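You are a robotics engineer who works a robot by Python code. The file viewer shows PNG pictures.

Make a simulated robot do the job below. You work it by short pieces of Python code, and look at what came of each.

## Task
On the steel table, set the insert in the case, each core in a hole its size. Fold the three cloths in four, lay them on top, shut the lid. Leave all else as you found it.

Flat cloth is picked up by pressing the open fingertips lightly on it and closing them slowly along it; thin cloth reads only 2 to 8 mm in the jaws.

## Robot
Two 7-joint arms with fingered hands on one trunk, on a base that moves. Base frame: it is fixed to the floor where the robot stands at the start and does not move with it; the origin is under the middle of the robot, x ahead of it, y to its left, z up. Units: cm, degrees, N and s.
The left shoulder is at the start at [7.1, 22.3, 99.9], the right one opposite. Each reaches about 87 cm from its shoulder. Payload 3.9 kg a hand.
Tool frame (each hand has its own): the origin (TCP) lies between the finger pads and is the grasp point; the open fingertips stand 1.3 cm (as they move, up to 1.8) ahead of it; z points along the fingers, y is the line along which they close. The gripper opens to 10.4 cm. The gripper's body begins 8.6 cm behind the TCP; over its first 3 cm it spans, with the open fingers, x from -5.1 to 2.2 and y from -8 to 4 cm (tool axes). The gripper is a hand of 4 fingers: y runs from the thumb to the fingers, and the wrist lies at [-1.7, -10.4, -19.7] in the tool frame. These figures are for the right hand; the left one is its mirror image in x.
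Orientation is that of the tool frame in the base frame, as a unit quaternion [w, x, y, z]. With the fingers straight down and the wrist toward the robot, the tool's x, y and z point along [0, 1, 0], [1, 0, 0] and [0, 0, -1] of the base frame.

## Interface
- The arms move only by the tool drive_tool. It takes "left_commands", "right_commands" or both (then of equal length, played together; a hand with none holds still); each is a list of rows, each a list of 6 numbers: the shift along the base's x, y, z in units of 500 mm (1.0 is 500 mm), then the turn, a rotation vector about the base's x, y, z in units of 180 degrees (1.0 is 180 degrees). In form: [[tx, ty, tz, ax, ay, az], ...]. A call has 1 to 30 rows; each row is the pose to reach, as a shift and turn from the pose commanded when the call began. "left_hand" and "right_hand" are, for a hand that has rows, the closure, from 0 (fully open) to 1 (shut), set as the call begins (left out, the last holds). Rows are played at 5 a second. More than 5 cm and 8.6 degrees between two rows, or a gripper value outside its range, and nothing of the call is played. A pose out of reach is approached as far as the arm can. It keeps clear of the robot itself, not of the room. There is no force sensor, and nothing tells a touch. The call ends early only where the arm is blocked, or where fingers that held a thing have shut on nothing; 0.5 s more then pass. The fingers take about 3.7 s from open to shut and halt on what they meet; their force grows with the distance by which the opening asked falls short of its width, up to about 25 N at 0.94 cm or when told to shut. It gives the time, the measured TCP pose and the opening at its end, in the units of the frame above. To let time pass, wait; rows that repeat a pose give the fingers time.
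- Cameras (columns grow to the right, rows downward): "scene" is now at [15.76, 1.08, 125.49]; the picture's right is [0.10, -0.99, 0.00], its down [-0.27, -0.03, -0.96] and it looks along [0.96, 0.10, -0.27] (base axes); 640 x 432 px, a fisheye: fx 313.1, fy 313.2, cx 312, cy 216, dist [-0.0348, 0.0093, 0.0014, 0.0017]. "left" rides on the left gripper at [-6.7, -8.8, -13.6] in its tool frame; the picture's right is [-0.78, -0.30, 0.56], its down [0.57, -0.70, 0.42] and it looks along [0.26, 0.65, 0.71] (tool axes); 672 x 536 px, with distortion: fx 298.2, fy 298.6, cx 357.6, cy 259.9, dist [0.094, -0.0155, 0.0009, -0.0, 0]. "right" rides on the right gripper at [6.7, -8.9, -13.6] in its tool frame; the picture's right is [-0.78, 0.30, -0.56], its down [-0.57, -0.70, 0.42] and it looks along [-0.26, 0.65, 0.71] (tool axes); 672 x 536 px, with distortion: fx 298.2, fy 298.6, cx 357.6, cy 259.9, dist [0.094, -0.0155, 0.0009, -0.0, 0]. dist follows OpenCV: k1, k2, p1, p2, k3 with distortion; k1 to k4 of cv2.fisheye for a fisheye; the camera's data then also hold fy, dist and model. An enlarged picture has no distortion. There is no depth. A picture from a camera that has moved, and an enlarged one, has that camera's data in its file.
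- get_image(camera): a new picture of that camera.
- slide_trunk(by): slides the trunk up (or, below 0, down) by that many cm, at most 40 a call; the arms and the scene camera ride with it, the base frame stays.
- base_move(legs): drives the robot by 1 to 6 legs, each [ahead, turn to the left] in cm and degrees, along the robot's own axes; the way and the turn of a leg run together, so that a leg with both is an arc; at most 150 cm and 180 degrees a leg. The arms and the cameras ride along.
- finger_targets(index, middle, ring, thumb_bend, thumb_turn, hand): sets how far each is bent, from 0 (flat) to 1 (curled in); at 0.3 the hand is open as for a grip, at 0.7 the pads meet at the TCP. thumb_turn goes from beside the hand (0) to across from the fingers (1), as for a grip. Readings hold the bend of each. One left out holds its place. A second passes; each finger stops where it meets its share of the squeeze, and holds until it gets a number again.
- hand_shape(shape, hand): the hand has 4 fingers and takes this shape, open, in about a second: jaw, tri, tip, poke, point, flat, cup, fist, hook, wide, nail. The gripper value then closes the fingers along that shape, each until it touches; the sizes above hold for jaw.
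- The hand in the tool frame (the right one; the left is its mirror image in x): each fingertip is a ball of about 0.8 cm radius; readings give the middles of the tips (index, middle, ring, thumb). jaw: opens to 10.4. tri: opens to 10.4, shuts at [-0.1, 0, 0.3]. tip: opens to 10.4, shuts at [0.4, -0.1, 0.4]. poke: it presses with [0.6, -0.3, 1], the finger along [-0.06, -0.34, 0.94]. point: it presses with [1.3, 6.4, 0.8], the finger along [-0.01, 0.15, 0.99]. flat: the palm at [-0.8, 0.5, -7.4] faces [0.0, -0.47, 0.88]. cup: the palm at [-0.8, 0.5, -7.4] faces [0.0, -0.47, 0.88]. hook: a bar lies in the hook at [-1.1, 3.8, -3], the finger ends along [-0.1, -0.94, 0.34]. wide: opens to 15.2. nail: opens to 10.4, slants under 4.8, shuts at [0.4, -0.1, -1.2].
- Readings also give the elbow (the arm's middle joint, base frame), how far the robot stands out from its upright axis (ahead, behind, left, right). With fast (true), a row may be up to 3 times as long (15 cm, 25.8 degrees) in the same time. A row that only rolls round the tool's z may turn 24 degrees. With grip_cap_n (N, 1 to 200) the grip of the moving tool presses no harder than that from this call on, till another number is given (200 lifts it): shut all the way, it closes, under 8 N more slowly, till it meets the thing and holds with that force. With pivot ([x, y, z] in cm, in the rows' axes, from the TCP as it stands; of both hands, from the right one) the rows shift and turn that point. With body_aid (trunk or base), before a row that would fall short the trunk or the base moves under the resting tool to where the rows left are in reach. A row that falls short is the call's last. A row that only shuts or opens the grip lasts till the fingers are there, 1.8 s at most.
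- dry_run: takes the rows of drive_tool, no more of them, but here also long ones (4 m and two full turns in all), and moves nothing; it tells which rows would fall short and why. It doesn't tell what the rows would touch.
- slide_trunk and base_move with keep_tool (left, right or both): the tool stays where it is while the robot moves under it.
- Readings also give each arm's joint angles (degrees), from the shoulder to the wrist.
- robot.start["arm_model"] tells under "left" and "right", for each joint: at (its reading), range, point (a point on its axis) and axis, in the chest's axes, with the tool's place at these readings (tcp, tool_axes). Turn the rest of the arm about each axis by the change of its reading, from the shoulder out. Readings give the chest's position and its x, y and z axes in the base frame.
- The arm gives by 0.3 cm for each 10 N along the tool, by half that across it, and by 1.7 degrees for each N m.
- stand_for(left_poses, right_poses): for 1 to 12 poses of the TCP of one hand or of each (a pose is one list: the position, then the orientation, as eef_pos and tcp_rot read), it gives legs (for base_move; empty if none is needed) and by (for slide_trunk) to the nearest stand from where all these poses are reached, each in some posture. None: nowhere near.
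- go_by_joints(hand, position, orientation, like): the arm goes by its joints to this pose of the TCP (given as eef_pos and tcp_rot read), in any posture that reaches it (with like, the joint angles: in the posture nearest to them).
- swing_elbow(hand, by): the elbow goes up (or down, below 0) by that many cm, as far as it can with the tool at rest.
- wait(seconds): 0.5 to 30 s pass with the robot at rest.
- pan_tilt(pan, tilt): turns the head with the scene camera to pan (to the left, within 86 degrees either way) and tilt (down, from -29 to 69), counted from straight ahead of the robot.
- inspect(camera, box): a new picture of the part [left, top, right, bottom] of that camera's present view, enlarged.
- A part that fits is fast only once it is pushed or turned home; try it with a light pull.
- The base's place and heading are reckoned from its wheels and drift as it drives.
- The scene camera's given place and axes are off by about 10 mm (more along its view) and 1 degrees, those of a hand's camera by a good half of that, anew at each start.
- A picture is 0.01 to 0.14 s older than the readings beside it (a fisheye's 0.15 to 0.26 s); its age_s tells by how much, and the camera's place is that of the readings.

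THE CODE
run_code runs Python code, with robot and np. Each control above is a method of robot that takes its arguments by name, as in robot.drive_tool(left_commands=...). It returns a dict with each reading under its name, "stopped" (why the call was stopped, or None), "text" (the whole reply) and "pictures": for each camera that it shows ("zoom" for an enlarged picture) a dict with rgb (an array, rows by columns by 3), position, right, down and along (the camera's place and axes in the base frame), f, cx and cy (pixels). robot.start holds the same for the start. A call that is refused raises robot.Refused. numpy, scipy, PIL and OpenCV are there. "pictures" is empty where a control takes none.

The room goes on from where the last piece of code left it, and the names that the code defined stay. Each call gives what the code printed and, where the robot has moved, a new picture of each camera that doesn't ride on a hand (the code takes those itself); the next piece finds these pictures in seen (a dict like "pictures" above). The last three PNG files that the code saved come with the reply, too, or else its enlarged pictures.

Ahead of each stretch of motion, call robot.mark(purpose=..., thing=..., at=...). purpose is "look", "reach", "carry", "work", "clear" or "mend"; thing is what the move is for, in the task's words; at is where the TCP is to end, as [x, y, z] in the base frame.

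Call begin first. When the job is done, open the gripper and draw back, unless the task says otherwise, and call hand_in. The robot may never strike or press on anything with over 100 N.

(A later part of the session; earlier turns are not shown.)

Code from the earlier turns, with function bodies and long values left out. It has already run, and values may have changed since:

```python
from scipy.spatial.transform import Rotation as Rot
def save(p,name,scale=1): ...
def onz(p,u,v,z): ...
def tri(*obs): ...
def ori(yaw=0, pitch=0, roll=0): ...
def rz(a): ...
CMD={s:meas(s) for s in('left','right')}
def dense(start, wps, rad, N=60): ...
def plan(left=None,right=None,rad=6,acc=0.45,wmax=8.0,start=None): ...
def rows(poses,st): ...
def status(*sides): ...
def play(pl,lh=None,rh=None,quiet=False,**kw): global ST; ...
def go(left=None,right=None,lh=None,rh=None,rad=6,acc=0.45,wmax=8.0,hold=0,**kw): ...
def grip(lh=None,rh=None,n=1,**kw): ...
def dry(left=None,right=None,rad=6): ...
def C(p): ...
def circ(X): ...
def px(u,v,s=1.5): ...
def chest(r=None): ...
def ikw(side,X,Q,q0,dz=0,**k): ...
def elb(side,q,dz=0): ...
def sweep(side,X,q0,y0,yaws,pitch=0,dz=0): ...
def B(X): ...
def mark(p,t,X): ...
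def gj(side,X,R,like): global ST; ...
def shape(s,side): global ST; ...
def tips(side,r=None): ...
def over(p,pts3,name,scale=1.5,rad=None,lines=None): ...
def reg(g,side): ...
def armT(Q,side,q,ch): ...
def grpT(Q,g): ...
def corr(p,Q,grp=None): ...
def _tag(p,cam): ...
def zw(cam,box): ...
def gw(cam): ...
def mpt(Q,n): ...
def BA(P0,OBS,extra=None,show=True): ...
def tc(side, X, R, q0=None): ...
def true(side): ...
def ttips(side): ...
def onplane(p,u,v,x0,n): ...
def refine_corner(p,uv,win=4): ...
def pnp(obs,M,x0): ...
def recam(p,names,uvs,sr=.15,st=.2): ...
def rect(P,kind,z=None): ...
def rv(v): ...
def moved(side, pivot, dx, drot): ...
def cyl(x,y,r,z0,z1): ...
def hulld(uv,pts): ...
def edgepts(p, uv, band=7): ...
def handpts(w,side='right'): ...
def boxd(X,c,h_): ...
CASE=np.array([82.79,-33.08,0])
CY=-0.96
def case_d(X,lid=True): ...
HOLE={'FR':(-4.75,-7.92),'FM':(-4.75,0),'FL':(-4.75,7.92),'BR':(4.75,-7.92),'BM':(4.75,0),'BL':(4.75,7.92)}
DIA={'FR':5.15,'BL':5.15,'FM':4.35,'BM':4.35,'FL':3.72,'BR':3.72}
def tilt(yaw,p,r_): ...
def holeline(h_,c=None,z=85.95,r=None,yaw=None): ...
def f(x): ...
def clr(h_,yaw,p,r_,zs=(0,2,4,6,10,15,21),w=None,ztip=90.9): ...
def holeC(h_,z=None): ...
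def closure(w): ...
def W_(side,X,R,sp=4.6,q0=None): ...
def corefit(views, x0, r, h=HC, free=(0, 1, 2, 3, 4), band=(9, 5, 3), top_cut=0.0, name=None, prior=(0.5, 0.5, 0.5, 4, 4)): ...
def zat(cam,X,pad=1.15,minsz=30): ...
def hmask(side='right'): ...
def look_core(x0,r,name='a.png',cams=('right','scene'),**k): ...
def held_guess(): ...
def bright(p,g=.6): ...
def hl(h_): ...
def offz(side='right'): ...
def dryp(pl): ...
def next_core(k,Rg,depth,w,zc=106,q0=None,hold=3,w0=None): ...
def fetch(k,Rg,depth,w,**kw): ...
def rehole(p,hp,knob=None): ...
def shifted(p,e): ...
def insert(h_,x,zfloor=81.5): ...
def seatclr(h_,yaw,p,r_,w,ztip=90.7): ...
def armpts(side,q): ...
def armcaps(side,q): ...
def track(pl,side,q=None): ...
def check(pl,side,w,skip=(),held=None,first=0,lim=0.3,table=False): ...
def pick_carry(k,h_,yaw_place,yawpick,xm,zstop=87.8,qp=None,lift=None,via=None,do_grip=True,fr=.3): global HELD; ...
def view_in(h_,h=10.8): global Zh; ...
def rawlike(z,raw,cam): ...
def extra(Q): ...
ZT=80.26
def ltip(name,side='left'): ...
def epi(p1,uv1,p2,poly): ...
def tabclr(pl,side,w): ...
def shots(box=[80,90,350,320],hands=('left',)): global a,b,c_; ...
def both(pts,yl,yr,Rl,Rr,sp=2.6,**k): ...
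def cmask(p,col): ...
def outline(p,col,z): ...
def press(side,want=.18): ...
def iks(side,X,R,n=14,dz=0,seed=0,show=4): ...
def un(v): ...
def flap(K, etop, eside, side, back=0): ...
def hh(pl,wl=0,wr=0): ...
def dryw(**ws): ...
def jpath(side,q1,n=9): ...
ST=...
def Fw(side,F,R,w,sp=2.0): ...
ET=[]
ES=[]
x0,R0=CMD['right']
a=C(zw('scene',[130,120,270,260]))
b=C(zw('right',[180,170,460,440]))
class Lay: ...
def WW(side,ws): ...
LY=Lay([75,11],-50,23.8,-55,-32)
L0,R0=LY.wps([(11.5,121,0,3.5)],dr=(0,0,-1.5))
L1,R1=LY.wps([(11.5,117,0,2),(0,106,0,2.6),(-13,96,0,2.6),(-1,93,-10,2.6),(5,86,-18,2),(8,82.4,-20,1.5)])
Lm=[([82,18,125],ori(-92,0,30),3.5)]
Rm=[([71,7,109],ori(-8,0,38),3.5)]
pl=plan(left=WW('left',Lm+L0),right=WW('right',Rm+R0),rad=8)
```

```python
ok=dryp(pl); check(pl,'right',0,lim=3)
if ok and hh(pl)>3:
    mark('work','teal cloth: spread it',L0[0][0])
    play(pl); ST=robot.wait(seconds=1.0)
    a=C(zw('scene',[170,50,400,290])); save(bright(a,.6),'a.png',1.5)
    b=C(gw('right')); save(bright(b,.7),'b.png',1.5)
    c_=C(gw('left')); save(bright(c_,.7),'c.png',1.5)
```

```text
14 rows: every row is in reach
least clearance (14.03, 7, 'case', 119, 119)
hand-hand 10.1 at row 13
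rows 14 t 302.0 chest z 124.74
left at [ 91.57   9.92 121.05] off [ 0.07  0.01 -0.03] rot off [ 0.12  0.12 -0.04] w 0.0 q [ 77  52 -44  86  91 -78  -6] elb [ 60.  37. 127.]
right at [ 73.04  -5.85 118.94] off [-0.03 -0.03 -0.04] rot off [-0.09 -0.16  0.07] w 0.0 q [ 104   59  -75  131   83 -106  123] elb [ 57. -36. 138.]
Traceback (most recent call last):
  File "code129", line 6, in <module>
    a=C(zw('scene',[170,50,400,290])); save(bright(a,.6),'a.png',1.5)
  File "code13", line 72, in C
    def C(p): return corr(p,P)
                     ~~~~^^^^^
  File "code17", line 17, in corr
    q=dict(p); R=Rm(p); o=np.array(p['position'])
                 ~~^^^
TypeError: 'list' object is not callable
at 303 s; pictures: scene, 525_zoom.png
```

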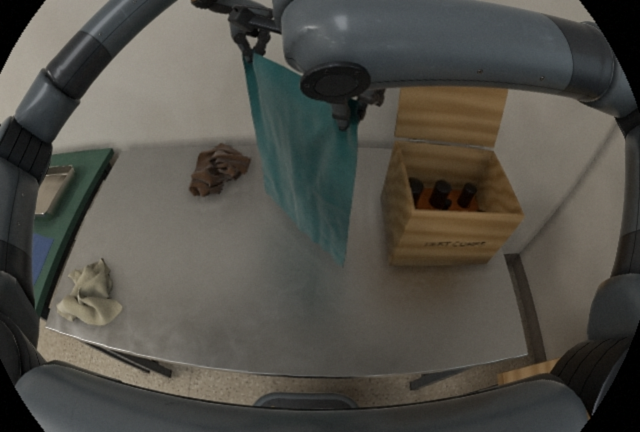

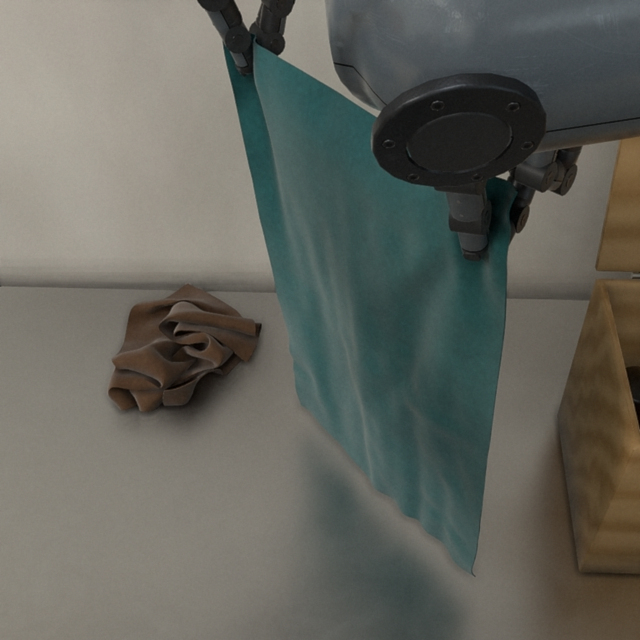

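```python
import linecache,re,dis,types,builtins
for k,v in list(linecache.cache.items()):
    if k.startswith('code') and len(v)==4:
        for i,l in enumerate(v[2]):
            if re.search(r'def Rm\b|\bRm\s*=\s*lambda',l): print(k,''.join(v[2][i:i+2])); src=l
def globs(co):
    s={i.argval for i in dis.get_instructions(co) if i.opname=='LOAD_GLOBAL'}
    for k in co.co_consts:
        if isinstance(k,types.CodeType): s|=globs(k)
    return s
G_=globals(); used={}
for n,f in list(G_.items()):
    if isinstance(f,types.FunctionType) and f.__code__.co_filename.startswith('code'):
        for g in globs(f.__code__):
            if g in G_ and not callable(G_[g]) and not isinstance(G_[g],types.ModuleType): used.setdefault(g,[]).append(n)
print(used)
print(sorted(n for n,f in G_.items() if isinstance(f,types.FunctionType)))
```

```text
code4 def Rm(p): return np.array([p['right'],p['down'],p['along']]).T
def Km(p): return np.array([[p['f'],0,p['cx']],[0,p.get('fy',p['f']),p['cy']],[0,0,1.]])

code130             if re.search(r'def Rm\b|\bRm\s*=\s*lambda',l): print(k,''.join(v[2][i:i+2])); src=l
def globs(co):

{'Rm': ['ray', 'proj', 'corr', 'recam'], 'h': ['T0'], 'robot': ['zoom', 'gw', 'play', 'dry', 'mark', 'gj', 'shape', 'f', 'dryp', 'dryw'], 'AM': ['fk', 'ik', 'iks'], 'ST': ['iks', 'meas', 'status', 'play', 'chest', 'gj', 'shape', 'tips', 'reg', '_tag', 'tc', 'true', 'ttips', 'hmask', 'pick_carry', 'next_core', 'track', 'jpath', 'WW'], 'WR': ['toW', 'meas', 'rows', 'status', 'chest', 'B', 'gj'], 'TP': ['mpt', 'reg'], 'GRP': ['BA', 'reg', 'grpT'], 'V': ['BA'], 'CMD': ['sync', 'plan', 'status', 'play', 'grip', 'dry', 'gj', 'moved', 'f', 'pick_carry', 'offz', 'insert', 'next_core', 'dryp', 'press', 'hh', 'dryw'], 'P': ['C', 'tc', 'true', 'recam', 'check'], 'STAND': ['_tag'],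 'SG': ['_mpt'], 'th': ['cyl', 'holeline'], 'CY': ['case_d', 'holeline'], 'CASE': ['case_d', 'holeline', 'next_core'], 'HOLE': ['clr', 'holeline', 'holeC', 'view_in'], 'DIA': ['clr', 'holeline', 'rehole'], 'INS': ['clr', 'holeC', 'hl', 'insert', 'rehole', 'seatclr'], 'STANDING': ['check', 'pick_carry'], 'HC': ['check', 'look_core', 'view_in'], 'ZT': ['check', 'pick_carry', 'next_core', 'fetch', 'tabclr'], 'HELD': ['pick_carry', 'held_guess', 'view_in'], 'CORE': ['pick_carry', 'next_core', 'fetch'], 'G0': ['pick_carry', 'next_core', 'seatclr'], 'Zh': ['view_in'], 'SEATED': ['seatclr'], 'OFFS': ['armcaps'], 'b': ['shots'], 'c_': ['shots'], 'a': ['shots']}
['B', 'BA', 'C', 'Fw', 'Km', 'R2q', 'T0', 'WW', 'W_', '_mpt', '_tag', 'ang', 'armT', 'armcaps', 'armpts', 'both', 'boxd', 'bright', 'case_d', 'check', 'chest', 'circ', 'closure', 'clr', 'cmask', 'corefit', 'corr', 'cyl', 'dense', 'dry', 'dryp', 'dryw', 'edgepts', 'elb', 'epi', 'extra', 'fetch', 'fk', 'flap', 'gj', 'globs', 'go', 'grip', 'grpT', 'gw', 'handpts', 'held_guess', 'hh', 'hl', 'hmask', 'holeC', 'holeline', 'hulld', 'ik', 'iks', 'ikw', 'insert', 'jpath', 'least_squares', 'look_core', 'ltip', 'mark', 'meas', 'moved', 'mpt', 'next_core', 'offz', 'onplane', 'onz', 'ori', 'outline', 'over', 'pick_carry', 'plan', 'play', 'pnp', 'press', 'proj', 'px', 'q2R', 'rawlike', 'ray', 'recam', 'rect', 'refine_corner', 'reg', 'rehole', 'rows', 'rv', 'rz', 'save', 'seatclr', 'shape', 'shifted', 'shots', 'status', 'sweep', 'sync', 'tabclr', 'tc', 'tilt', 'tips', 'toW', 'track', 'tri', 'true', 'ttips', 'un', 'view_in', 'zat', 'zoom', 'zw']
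at 303 s; pictures: none, as the robot has not moved
```

```python
def Rm(p): return np.array([p['right'],p['down'],p['along']]).T
a=C(zw('scene',[170,50,400,290])); save(bright(a,.6),'a.png',1.5)
b=C(gw('right')); save(bright(b,.7),'b.png',1.5)
c_=C(gw('left')); save(bright(c_,.7),'c.png',1.5)
print(LY.uv(true('left')[0]),LY.uv(true('right')[0]))
```

```text
[[ 11.5   11.98 121.01]] [[ 11.53 -11.96 119.44]]
at 305 s; pictures: a.png, b.png, c.png
```

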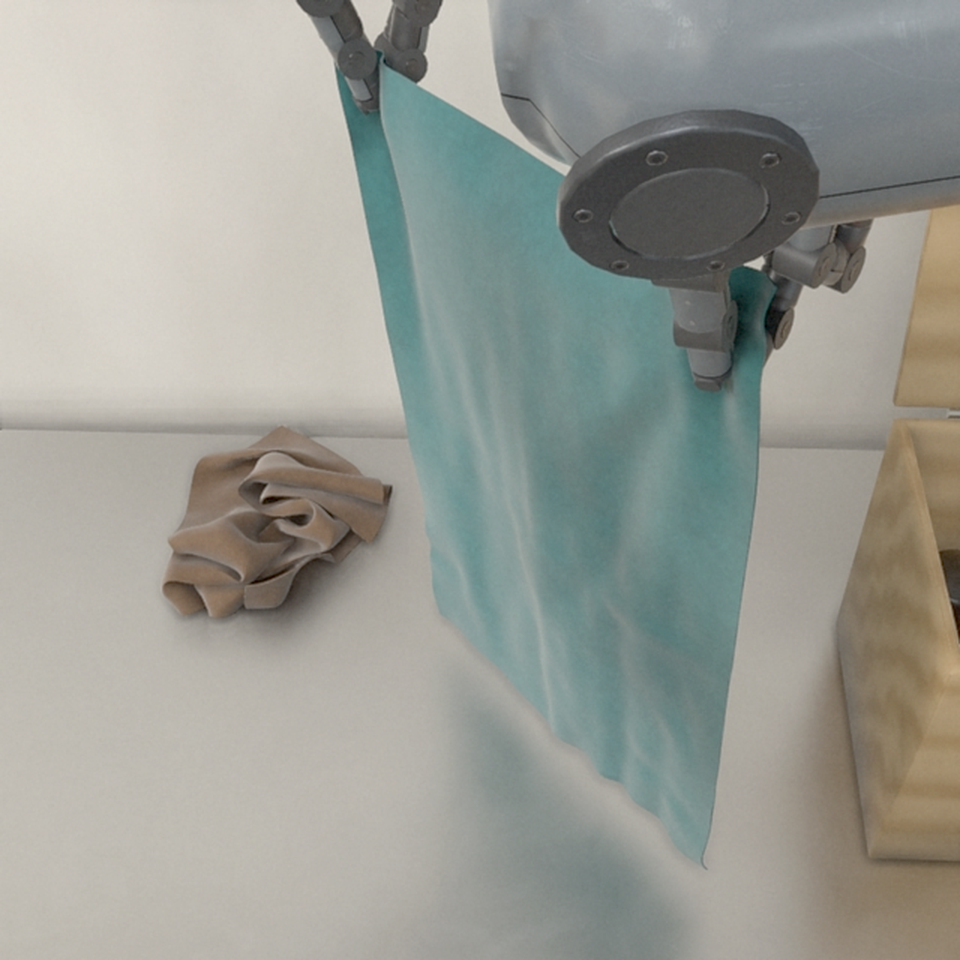

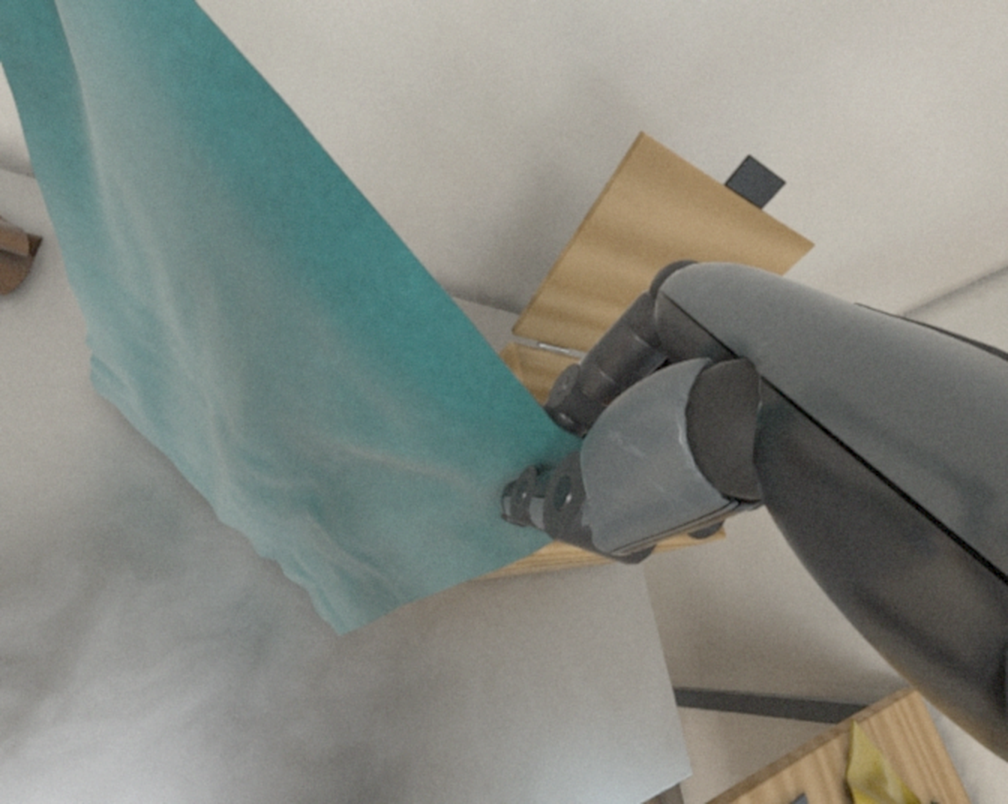

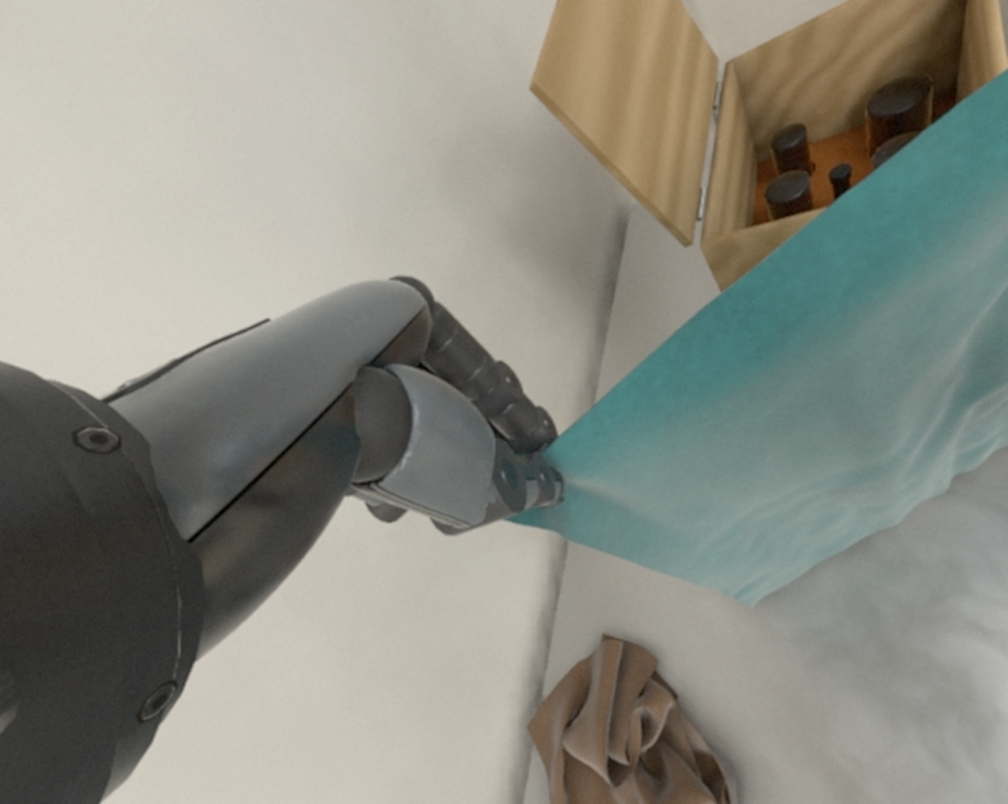

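```python
X,e=tri((a,*px(706,868)),(b,*px(340,635))); print('BR',LY.uv(X).round(1),e)
X,e=tri((a,*px(441,615)),(c_,*px(753,606))); print('BL',LY.uv(X).round(1),e)
for uv in [(200,5),(330,160),(450,300),(545,405)]:
    X,e=epi(b,uv,a,[(385,62),(470,117),(560,175),(745,266),(770,280)]); print('top',LY.uv(X).round(1),round(e,2))
for uv in [(560,435),(700,310),(850,195),(1000,75)]:
    X,e=epi(c_,uv,a,[(385,62),(470,117),(560,175),(745,266),(770,280)]); print('topL',LY.uv(X).round(1),round(e,2))
for uv in [(550,545),(480,577),(400,606)]:
    X,e=epi(b,uv,a,[(775,290),(760,380),(757,480),(735,660),(706,868)]); print('sideR',LY.uv(X).round(1),round(e,2))
for uv in [(512,521),(570,540),(640,565)]:
    X,e=epi(c_,uv,a,[(335,62),(350,140),(380,290),(410,440),(441,615)]); print('sideL',LY.uv(X).round(1),round(e,2))
```

```text
BR [[ 11.  -16.3  83.8]] [0.01, 0.01]
BL [[10.6 13.2 82.1]] [0.12, 0.12]
top [[ 11.9   5.8 121.8]] 0.02
top [[ 11.8   0.3 121.8]] 0.0
top [[ 10.9  -5.6 122.8]] 0.02
top [[ 10.2  -9.8 123.7]] 0.02
topL [[ 10.8   9.8 122.7]] 0.04
topL [[ 12.    3.2 121.7]] 0.0
topL [[ 11.5  -2.1 122.1]] 0.02
topL [[ 11.1  -5.9 122.7]] 0.02
sideR [[ 11.2 -14.6 117.8]] 0.02
sideR [[ 11.3 -15.1 111.3]] 0.04
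sideR [[ 11.4 -15.5  99.3]] 0.0
sideL [[ 10.5  14.  120.7]] 0.0
sideL [[ 10.6  13.9 116.1]] 0.02
sideL [[ 10.8  14.  107.4]] 0.0
at 305 s; pictures: none, as the robot has not moved
```

```python
LY.d=23.9
Lw,Rw=LY.wps([(10.5,119.3,0,2),(-1,108,0,2.4),(-13,96.8,0,2.4)],dr=(0,0,-3.0))
pl=plan(left=WW('left',Lw),right=WW('right',Rw),rad=4)
ok=dryp(pl); check(pl,'right',0,lim=3)
if ok and hh(pl)>3:
    mark('work','teal cloth: lay the lower half',Lw[-1][0])
    play(pl)
    a=C(zw('scene',[150,140,380,340])); save(bright(a,.6),'a.png',1.5)
    b=C(gw('right')); save(bright(b,.7),'b.png',1.5)
    c_=C(gw('left')); save(bright(c_,.7),'c.png',1.5)
```

```text
17 rows: every row is in reach
least clearance (19.29, 4, 'case', 27, 119)
hand-hand 10.3 at row 0
rows 17 t 309.2 chest z 124.64
left at [75.83 28.74 96.85] off [-0.02 -0.   -0.02] rot off [ 0.07  0.03 -0.3 ] w 0.0 q [ 23  92 -34 120 102 -43 -27] elb [ 39.  51. 126.]
right at [57.28 12.79 93.57] off [-0.08 -0.01  0.02] rot off [ 0.07 -0.03  0.13] w 0.0 q [100   4 -99 117  73 -99 166] elb [ 62. -11. 128.]
at 310 s; pictures: scene, a.png, b.png, c.png
```

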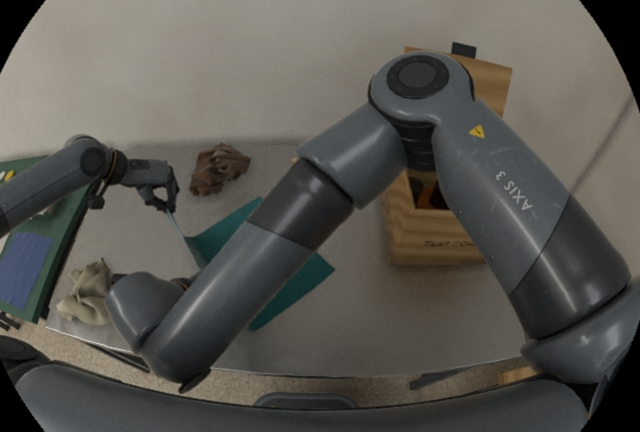

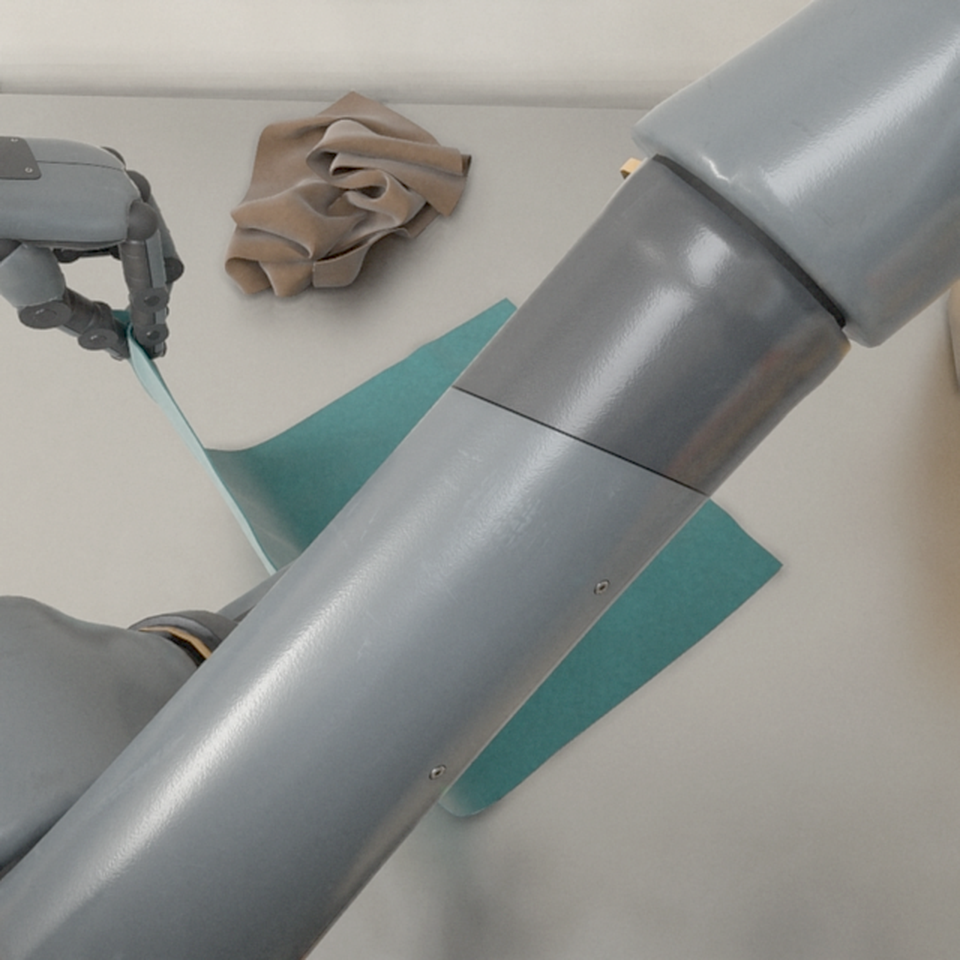

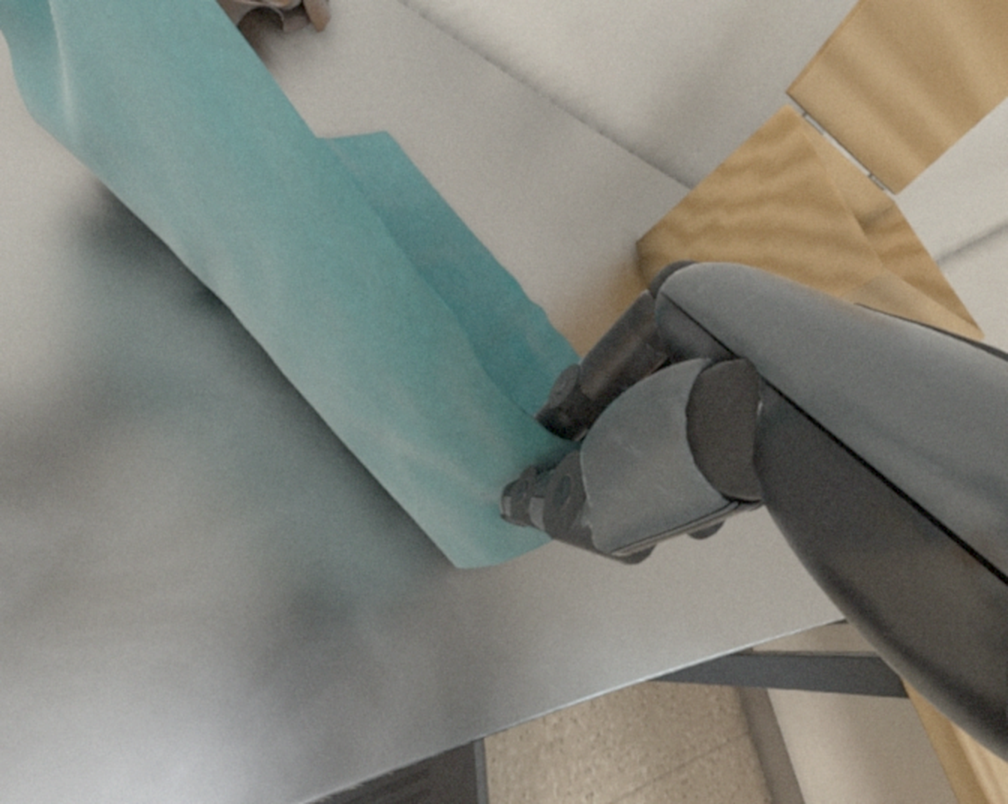

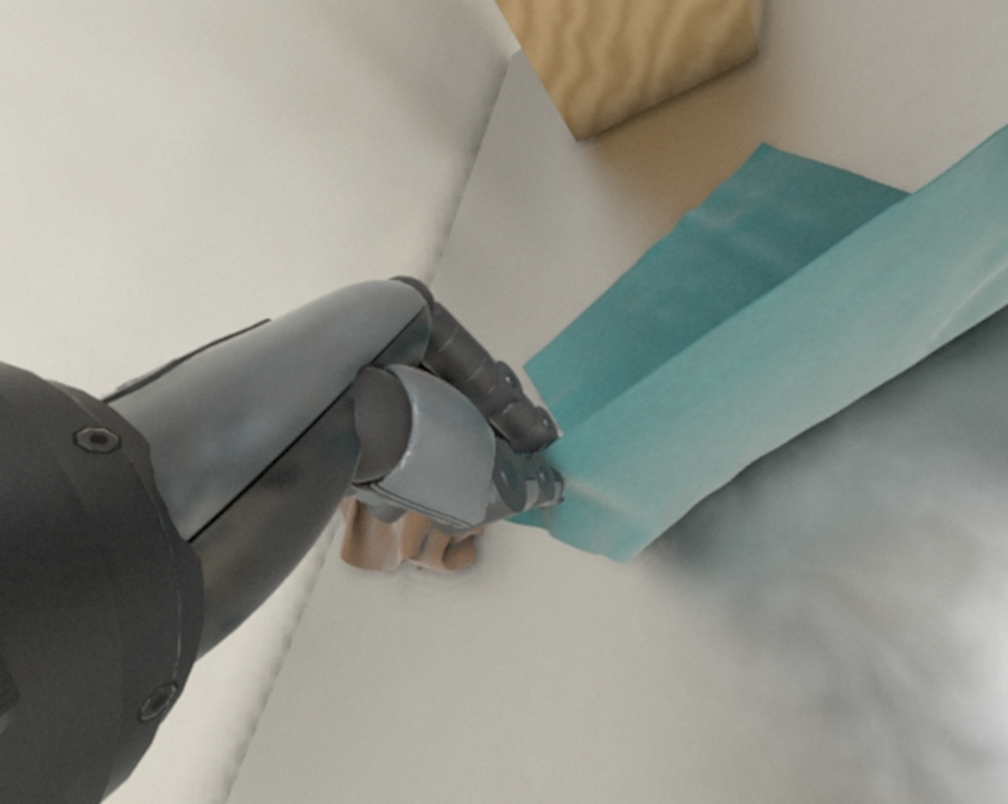

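```python
for nm,obs in [('FL',[(a,(506,298)),(b,(387,131)),(c_,(524,367))]),('FR',[(a,(783,566)),(c_,(764,143))])]:
    X,e=tri(*[(p,*px(*u)) for p,u in obs]); print(nm,LY.uv(X).round(2),e,[LY.uv(onz(p,*px(*u),ZT+.25)).round(1) for p,u in obs])
for u in [(400,362),(300,422),(255,447)]: print('L side',LY.uv(onz(a,*px(*u),ZT+.25)).round(1))
for u in [(700,640),(600,720),(500,798)]: print('R side',LY.uv(onz(a,*px(*u),ZT+.25)).round(1))
```

```text
FL [[10.34 15.36 79.95]] [0.09, 0.21, 0.26] [array([[10.2, 14.9, 80.5]]), array([[ 9.9, 15.1, 80.5]]), array([[ 9.4, 15.1, 80.5]])]
FR [[ 11.38 -14.16  79.93]] [0.11, 0.11] [array([[ 11.3, -14.3,  80.5]]), array([[ 10.6, -13.8,  80.5]])]
L side [[ 1.1 14.6 80.5]]
L side [[-6.7 14.4 80.5]]
L side [[-10.   14.4  80.5]]
R side [[  4.2 -14.8  80.5]]
R side [[ -3.3 -14.9  80.5]]
R side [[-10.1 -14.9  80.5]]
at 310 s; pictures: none, as the robot has not moved
```

```python
def foldw(LY,ul,vl,ur,vr,dl,dr,half,pl_=-20,pr_=-24):
    # ul,vl / ur,vr: far corners; dl,dr: pinch depth from the held edge
    out={}
    for side,u,v,d,yaw,pe in (('left',ul,vl,dl,LY.yl,pl_),('right',ur,vr,dr,LY.yr,pr_)):
        v0=LY.uv(true(side)[0])[0,1]; c=u-half; r=half-d; ws=[]
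        for ang,k,fp,sp,t in ((62,.93,.3,2.6,.5),(32,.94,.8,2.2,1),(14,.98,1,1.6,1)):
            ws.append((LY.P(c+k*r*np.cos(np.radians(ang)),v0+(v-v0)*t,ZT+.6+k*r*np.sin(np.radians(ang))),ori(yaw,pe*fp),sp))
        ws.append((LY.P(u-d+.15,v,82.4),ori(yaw,pe),1.2)); out[side]=ws
    return out
fw=foldw(LY,10.25,12.4,11.3,-11.5,1.7,4.2,20)
pl=plan(left=WW('left',fw['left']),right=WW('right',fw['right']),rad=3)
ok=dryp(pl); check(pl,'right',0,lim=3); tabclr(pl,'left',0); tabclr(pl,'right',0)
if ok and hh(pl)>3:
    mark('work','teal cloth: first fold',fw['left'][-1][0])
    play(pl)
    a=C(zw('scene',[150,140,380,340])); save(bright(a,.6),'a.png',1.5)
    b=C(gw('right')); save(bright(b,.7),'b.png',1.5)
    c_=C(gw('left')); save(bright(c_,.7),'c.png',1.5)
```

```text
16 rows: every row is in reach
least clearance (9.99, 15, 'case', 124, 119)
left table: hand 0.6 arm 19.5
right table: hand 0.1 arm 18.6
hand-hand 8.0 at row 12
rows 16 t 313.2 chest z 124.84
left at [90.05 12.38 82.46] off [-0.03 -0.    0.  ] rot off [ 0.22  0.08 -0.01] w 0.0 q [ 56  32 -64  66  71 -62 -15] elb [ 59.  31. 113.]
right at [70.11 -2.14 82.06] off [-0.09 -0.03  0.01] rot off [-0.21 -0.05  0.03] w 0.0 q [  83   38 -112  112   61  -62  134] elb [ 62. -31. 125.]
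at 313 s; pictures: scene, a.png, b.png, c.png
```

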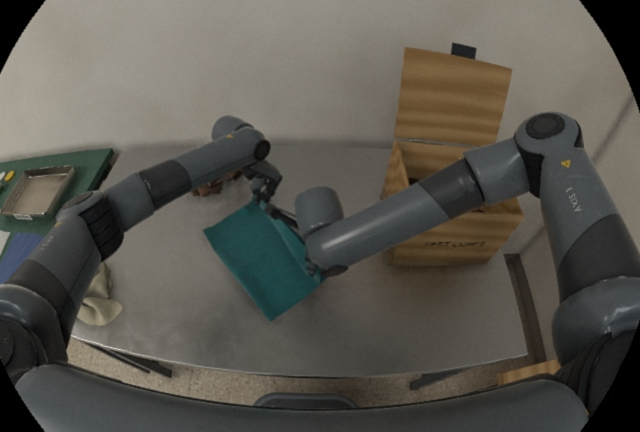

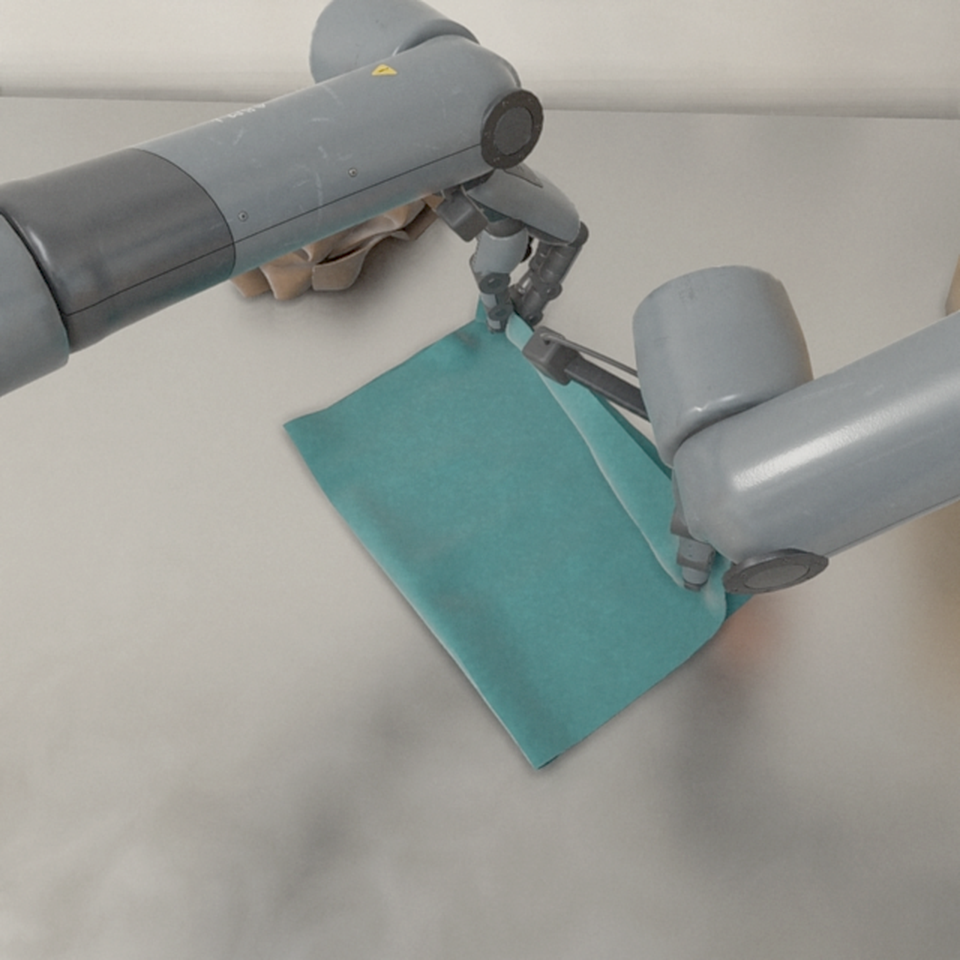

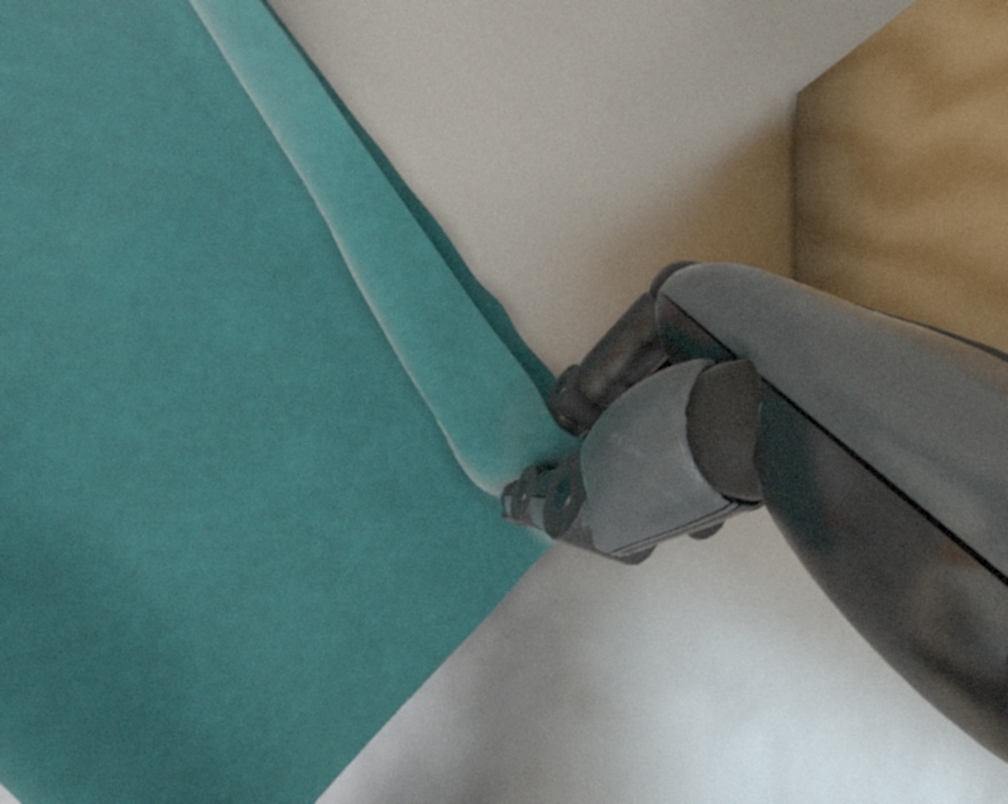

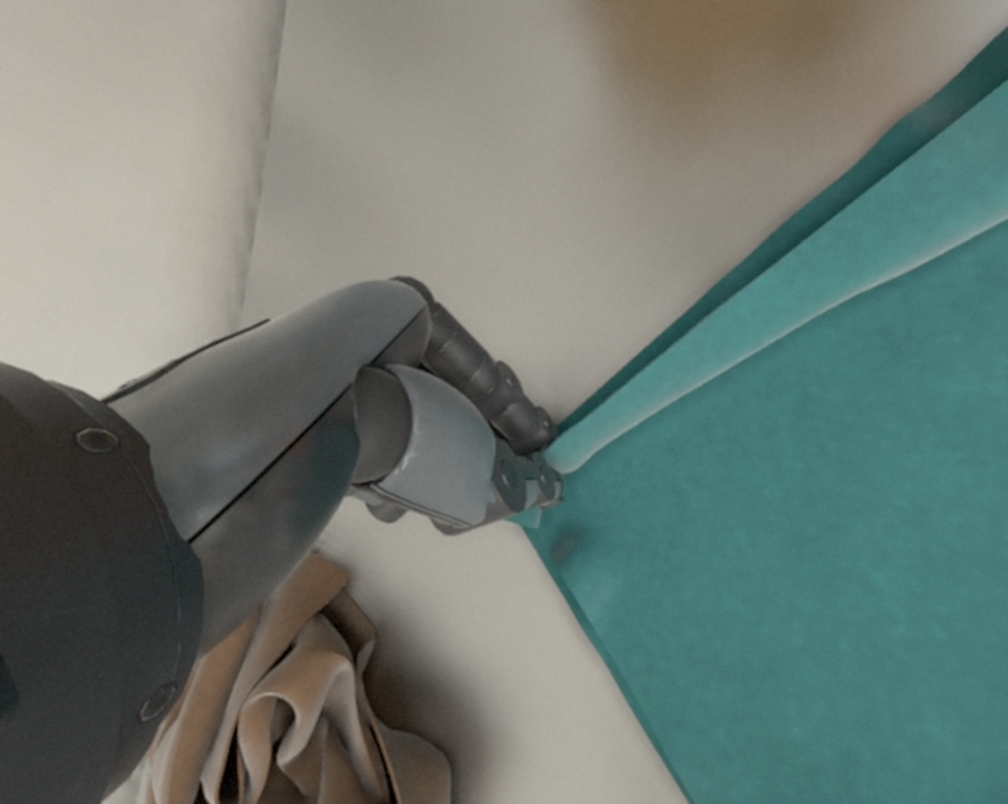

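```python
for u in [(283,425),(538,768),(410,600)]: print('crease',LY.uv(onz(a,*px(*u),ZT+.6)).round(1))
def pinchposes(LY,u1,u2,v,z,toe=11,roll=2,sgn=1):
    # left at u1 (crease end), right at u2 (open end); both close across the middle line
    yaw=LY.th+90
    return (LY.P(u1,v,z),ori(yaw-toe,0,-roll)),(LY.P(u2,v,z),ori(yaw+toe,0,roll))
(XL,RL),(XR,RR)=pinchposes(LY,-7.3,8.6,.2,90)
xl,rl=true('left'); xr,rr=true('right'); e3=np.r_[LY.e,0]; f3=np.r_[LY.f,0]
Lw=[(xl+3.2*e3+.5*f3+[0,0,3.0],ori(LY.yl,-18),1.5),(xl+4*e3+[0,0,9],ori(LY.yl+8,-10),3),([80,24,94],ori(-10,0),4.5),(XL,RL,3.5)]
Rw=[(xr-3.5*e3+1.5*f3+[0,0,3.6],ori(LY.yr,-22),1.5),(xr-4*e3+2*f3+[0,0,10],ori(LY.yr+8,-10),3),([75,-2,94],ori(12,0),4.5),(XR,RR,3.5)]
pl0={s:[(CMD[s][0]+[0,0,min(1.0,.25*(i+1))],CMD[s][1]) for i in range(6)] for s in('left','right')}
st={s:pl0[s][-1] for s in pl0}
pl=plan(left=WW('left',Lw),right=WW('right',Rw),rad=4,start=st)
full={s:pl0[s]+pl[s] for s in pl}
dryp(full); hh(full,5,5); check(full,'right',5,lim=2); print(XL,XR)
for s in('left','right'): print(track(full,s)[-1].round())
```

```text
crease [[-7.8 14.8 80.9]]
crease [[ -7.6 -15.   80.9]]
crease [[-7.8 -1.8 80.9]]
23 rows: every row is in reach
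hand-hand 2.4 at row 22
least clearance (7.38, 9, 'case', 91, 119)
[70.46 16.72 90.  ] [80.68  4.54 90.  ]
[ -0.  30. -39. 128. -13. -96.  73.]
[ 50.  37. -67. 103.  48. -52.  25.]
at 313 s; pictures: scene
```

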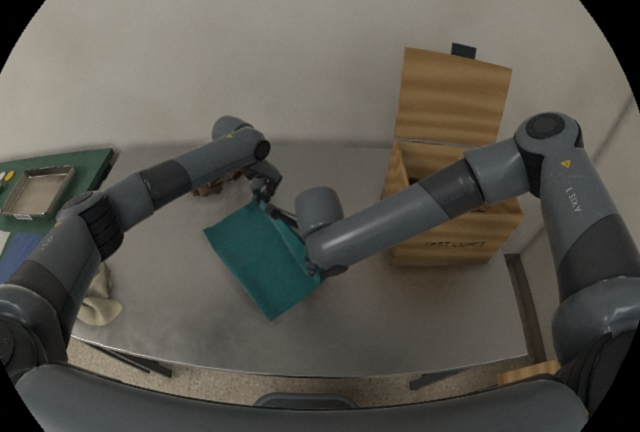

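```python
(XL,RL),(XR,RR)=pinchposes(LY,-6.2,9.6,0,88,toe=12)
Lw[-1]=(XL,RL,3.5); Rw[-1]=(XR,RR,3.5)
pl=plan(left=WW('left',Lw),right=WW('right',Rw),rad=4,start=st)
full={s:pl0[s]+pl[s] for s in pl}
ok=dryp(full); check(full,'right',5,lim=2)
if ok and hh(full,5,5)>1.5:
    mark('clear','teal cloth: let go of the first fold',Lw[1][0])
    play(pl0,lh=closure(3.3),rh=closure(3.3),quiet=True)
    k=6; play({s:pl[s][:k] for s in pl},quiet=True)
    mark('reach','teal cloth: middle line for the second fold',XR)
    play({s:pl[s][k:] for s in pl},lh=closure(5.2),rh=closure(5.2))
    a=C(zw('scene',[170,160,370,340])); save(bright(a,.6),'a.png',1.5)
    b=C(gw('right')); save(bright(b,.7),'b.png',1.5)
    c_=C(gw('left')); save(bright(c_,.7),'c.png',1.5)
```

```text
23 rows: every row is in reach
least clearance (6.66, 22, 'case', 124, 119)
hand-hand 2.7 at row 22
rows 11 t 320.3 chest z 124.88
left at [71.12 15.92 88.02] off [0.07 0.05 0.04] rot off [-0.05  0.01 -0.11] w 5.13 q [ 17  50 -57 129   2 -93  97] elb [ 42.  42. 106.]
right at [80.51  3.55 87.52] off [-0.06  0.    0.04] rot off [ 0.02 -0.1   0.09] w 4.99 q [  95   38 -126   98   30  -10   83] elb [ 63. -29. 130.]
at 320 s; pictures: scene, a.png, b.png, c.png
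```

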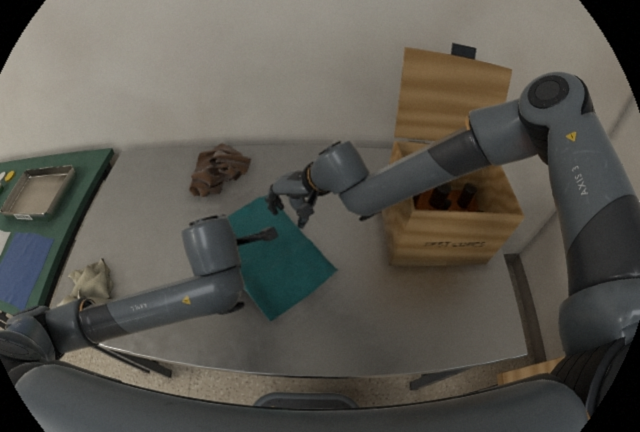

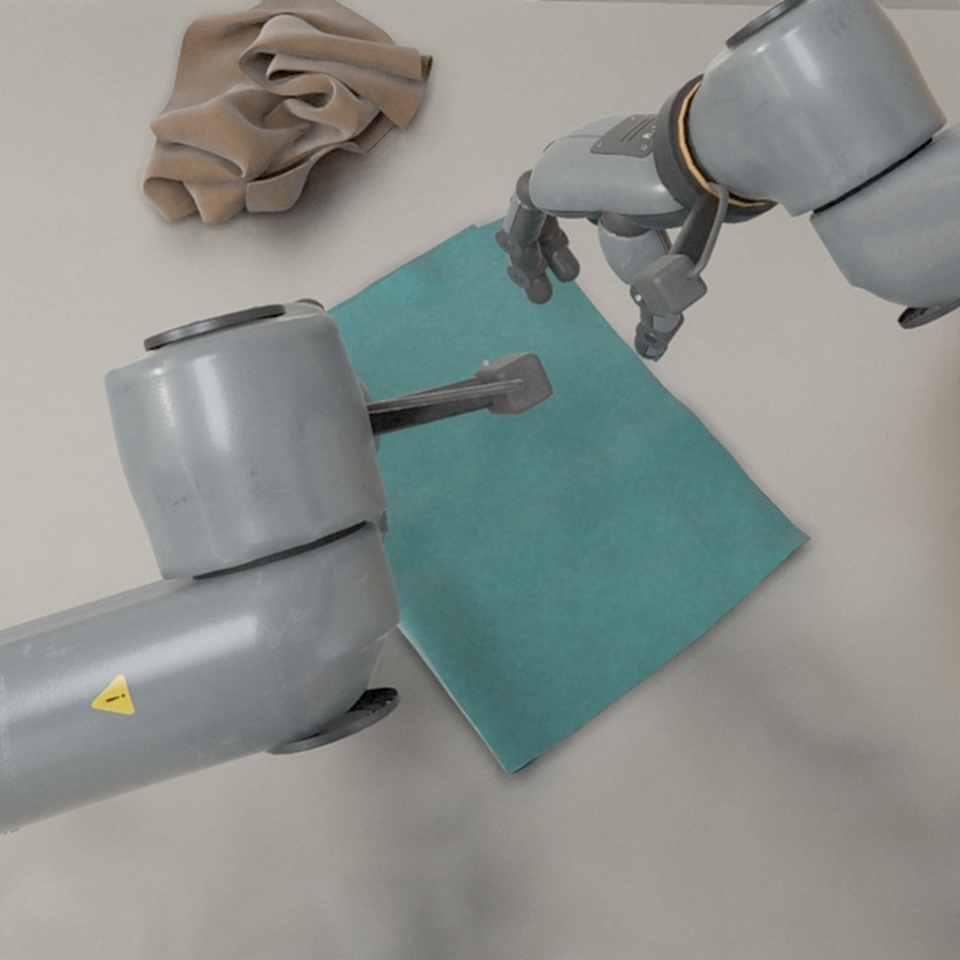

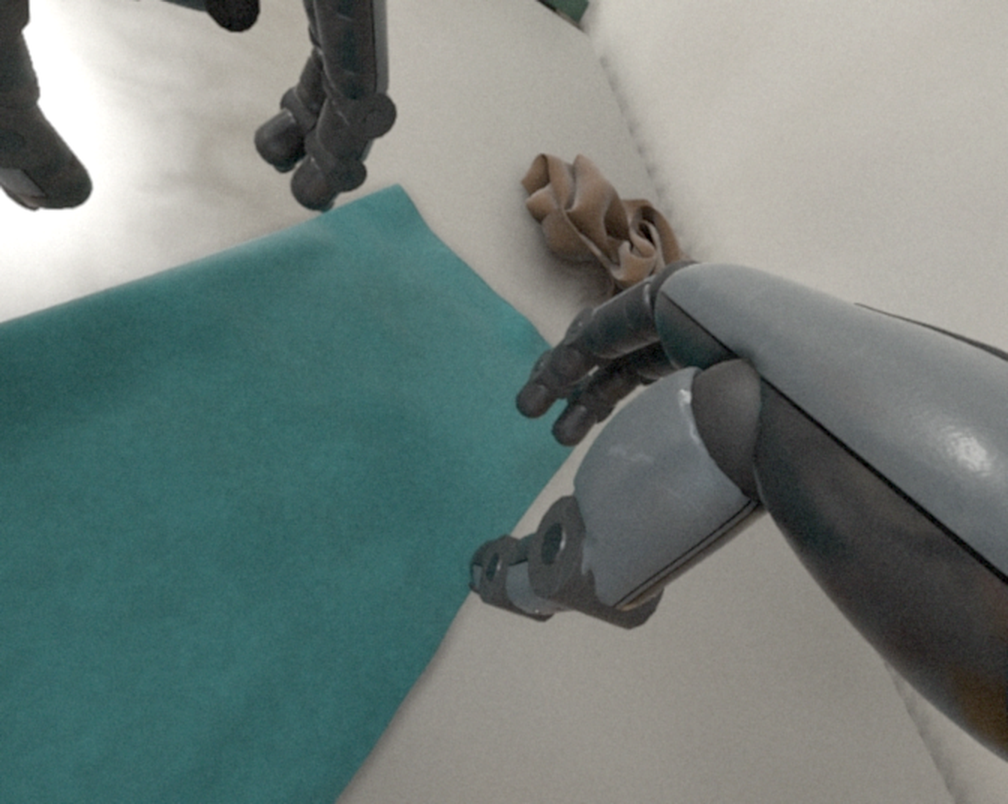

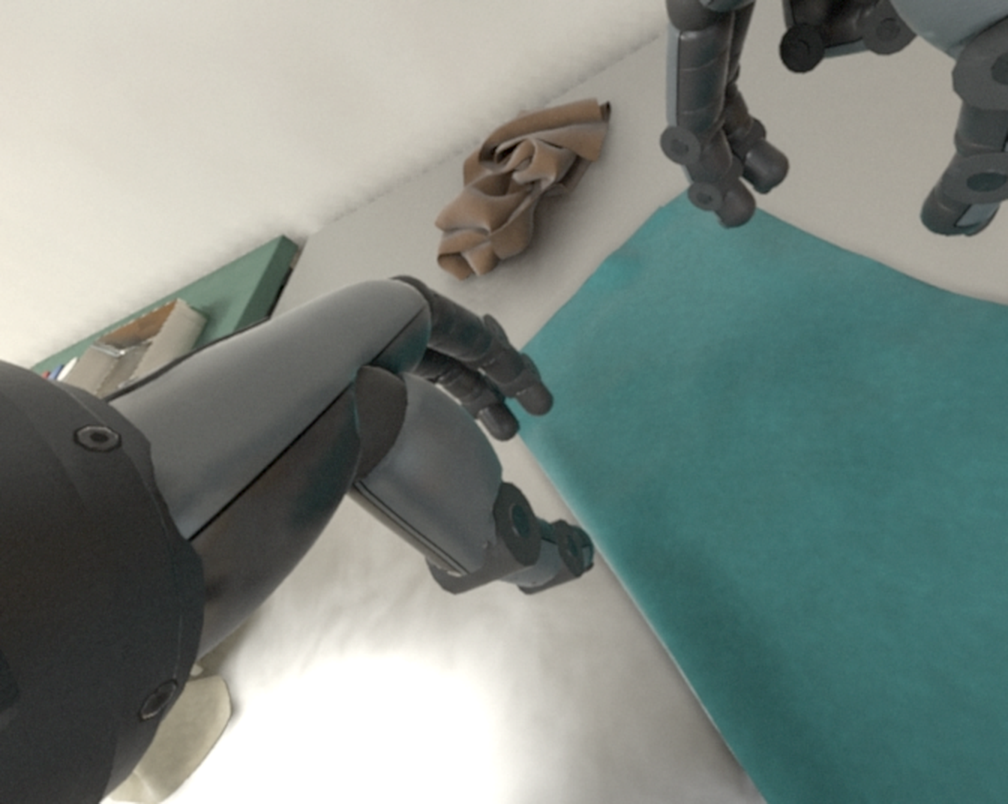

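```python
for u in [(810,538),(740,465),(690,410),(640,355),(578,284),(473,224),(500,219),(340,305),(511,772),(400,625),(660,668)]: print(u,LY.uv(onz(a,*px(*u),ZT+.45)).round(1))
for u in [(400,185),(200,258),(0,325),(470,598),(400,705),(335,800),(520,315)]: print('b',u,LY.uv(onz(b,*px(*u),ZT+.45)).round(1))
for u in [(760,208),(880,262),(1000,303),(662,206),(600,560),(760,795)]: print('c',u,LY.uv(onz(c_,*px(*u),ZT+.45)).round(1))
print(CASE,CY); print(HOLE,DIA)
```

```text
(810, 538) [[ 11.6 -14.7  80.7]]
(740, 465) [[11.7 -9.  80.7]]
(690, 410) [[11.8 -4.5 80.7]]
(640, 355) [[12.   0.3 80.7]]
(578, 284) [[12.3  6.8 80.7]]
(473, 224) [[10.1 14.8 80.7]]
(500, 219) [[11.6 14.1 80.7]]
(340, 305) [[ 0.4 14.4 80.7]]
(511, 772) [[ -7.5 -14.8  80.7]]
(400, 625) [[-7.7 -5.2 80.7]]
(660, 668) [[  1.1 -15.3  80.7]]
b (400, 185) [[-7.8 15.1 80.7]]
b (200, 258) [[-7.7  1.4 80.7]]
b (0, 325) [[-7.7 -5.4 80.7]]
b (470, 598) [[11.9 -2.1 80.7]]
b (400, 705) [[11.8 -6.6 80.7]]
b (335, 800) [[11.6 -9.5 80.7]]
b (520, 315) [[ 4.  14.4 80.7]]
c (760, 208) [[12.   8.3 80.7]]
c (880, 262) [[11.4  0.7 80.7]]
c (1000, 303) [[11.5 -4.  80.7]]
c (662, 206) [[ 9.8 14.7 80.7]]
c (600, 560) [[-8.1 -1.3 80.7]]
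c (760, 795) [[ -7.9 -10.8  80.7]]
[ 82.79 -33.08   0.  ] -0.96
{'FR': (-4.75, -7.92), 'FM': (-4.75, 0), 'FL': (-4.75, 7.92), 'BR': (4.75, -7.92), 'BM': (4.75, 0), 'BL': (4.75, 7.92)} {'FR': 5.15, 'BL': 5.15, 'FM': 4.35, 'BM': 4.35, 'FL': 3.72, 'BR': 3.72}
at 320 s; pictures: none, as the robot has not moved
```

```python
def pair(cx,cy,z,yaw,pit,d,toe=13,roll=2,sp=3):
    e=np.array([-np.sin(np.radians(yaw)),np.cos(np.radians(yaw)),0]); c0=np.array([cx,cy,z],float); Rb=Rot.from_euler('z',yaw,degrees=True).as_matrix()@Rot.from_euler('y',-pit,degrees=True).as_matrix()
    return (c0+d/2*e,Rb@ori(-toe,0,-roll),sp),(c0-d/2*e,Rb@ori(toe,0,roll),sp)
def pplan(ps,**k): return plan(left=WW('left',[p[0] for p in ps]),right=WW('right',[p[1] for p in ps]),**k)
cS=LY.P(1.35,-.25,0); dP=15.1
def casepath(dP,zt=92.1,xe=86.2):
    return [pair(67.5,-31.5,106.5,-1,0,dP,sp=3.2),pair(75.5,-33.0,106,-1,5,dP,sp=2.4),pair(80.5,-33.05,zt+6.8,-1,10,dP,sp=1.8),pair(83.3,-33.1,zt+3.7,-1,15,dP,sp=1.4),pair(xe,-33.15,zt+2.4,-1,20,dP,sp=1.2)]
ps=[pair(cS[0],cS[1],81.5,40,0,dP,sp=2),pair(cS[0],cS[1],97,40,0,dP,sp=2),pair(68,-8,106,18,0,dP)]+casepath(dP)
pl=pplan(ps,rad=4); dryp(pl); hh(pl)
for s in('left','right'):
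    try: check(pl,s,0)
    except RuntimeError as ex: print(ex)
    try: check({s:pl[s]},s,3.3,first=len(pl[s])-1)
    except RuntimeError as ex: print(ex)
    print([q.round().astype(int).tolist() for q in track(pl,s)[::8]+track(pl,s)[-1:]])
```

```text
39 rows: right hand would fall short: row 16 (row 16: joint 4, 6 at its end (1 is at the shoulder); short by 5.3 cm and 4.0 degrees; another posture of the arm reaches the last pose; with body_aid the robot looks for a place from which the rows are in reach)
hand-hand 2.2 at row 12
least clearance (1.0, 37, 'case', 62, 119)
least clearance (1.0, 38, 'case', 62, 119)
[[13, 47, -55, 127, -1, -92, 94], [-5, 2, -30, 128, -30, -98, 45], [7, -13, -49, 128, -36, -114, 35], [77, 7, -72, 104, 39, -97, 91], [84, 5, -89, 80, 34, -71, 94], [73, -2, -88, 62, 14, -64, 91]]
least clearance (0.87, 37, 'case', 62, 119)
least clearance (0.88, 38, 'case', 62, 119)
[[89, 39, -119, 98, 39, -15, 69], [55, 43, -66, 109, 55, -55, 25], [17, 58, -20, 144, 53, -81, 31], [-21, 58, 29, 138, 68, -79, 13], [-10, 70, 2, 117, 58, -47, 14], [3, 76, -24, 106, 41, -21, 32]]
at 320 s; pictures: scene
```

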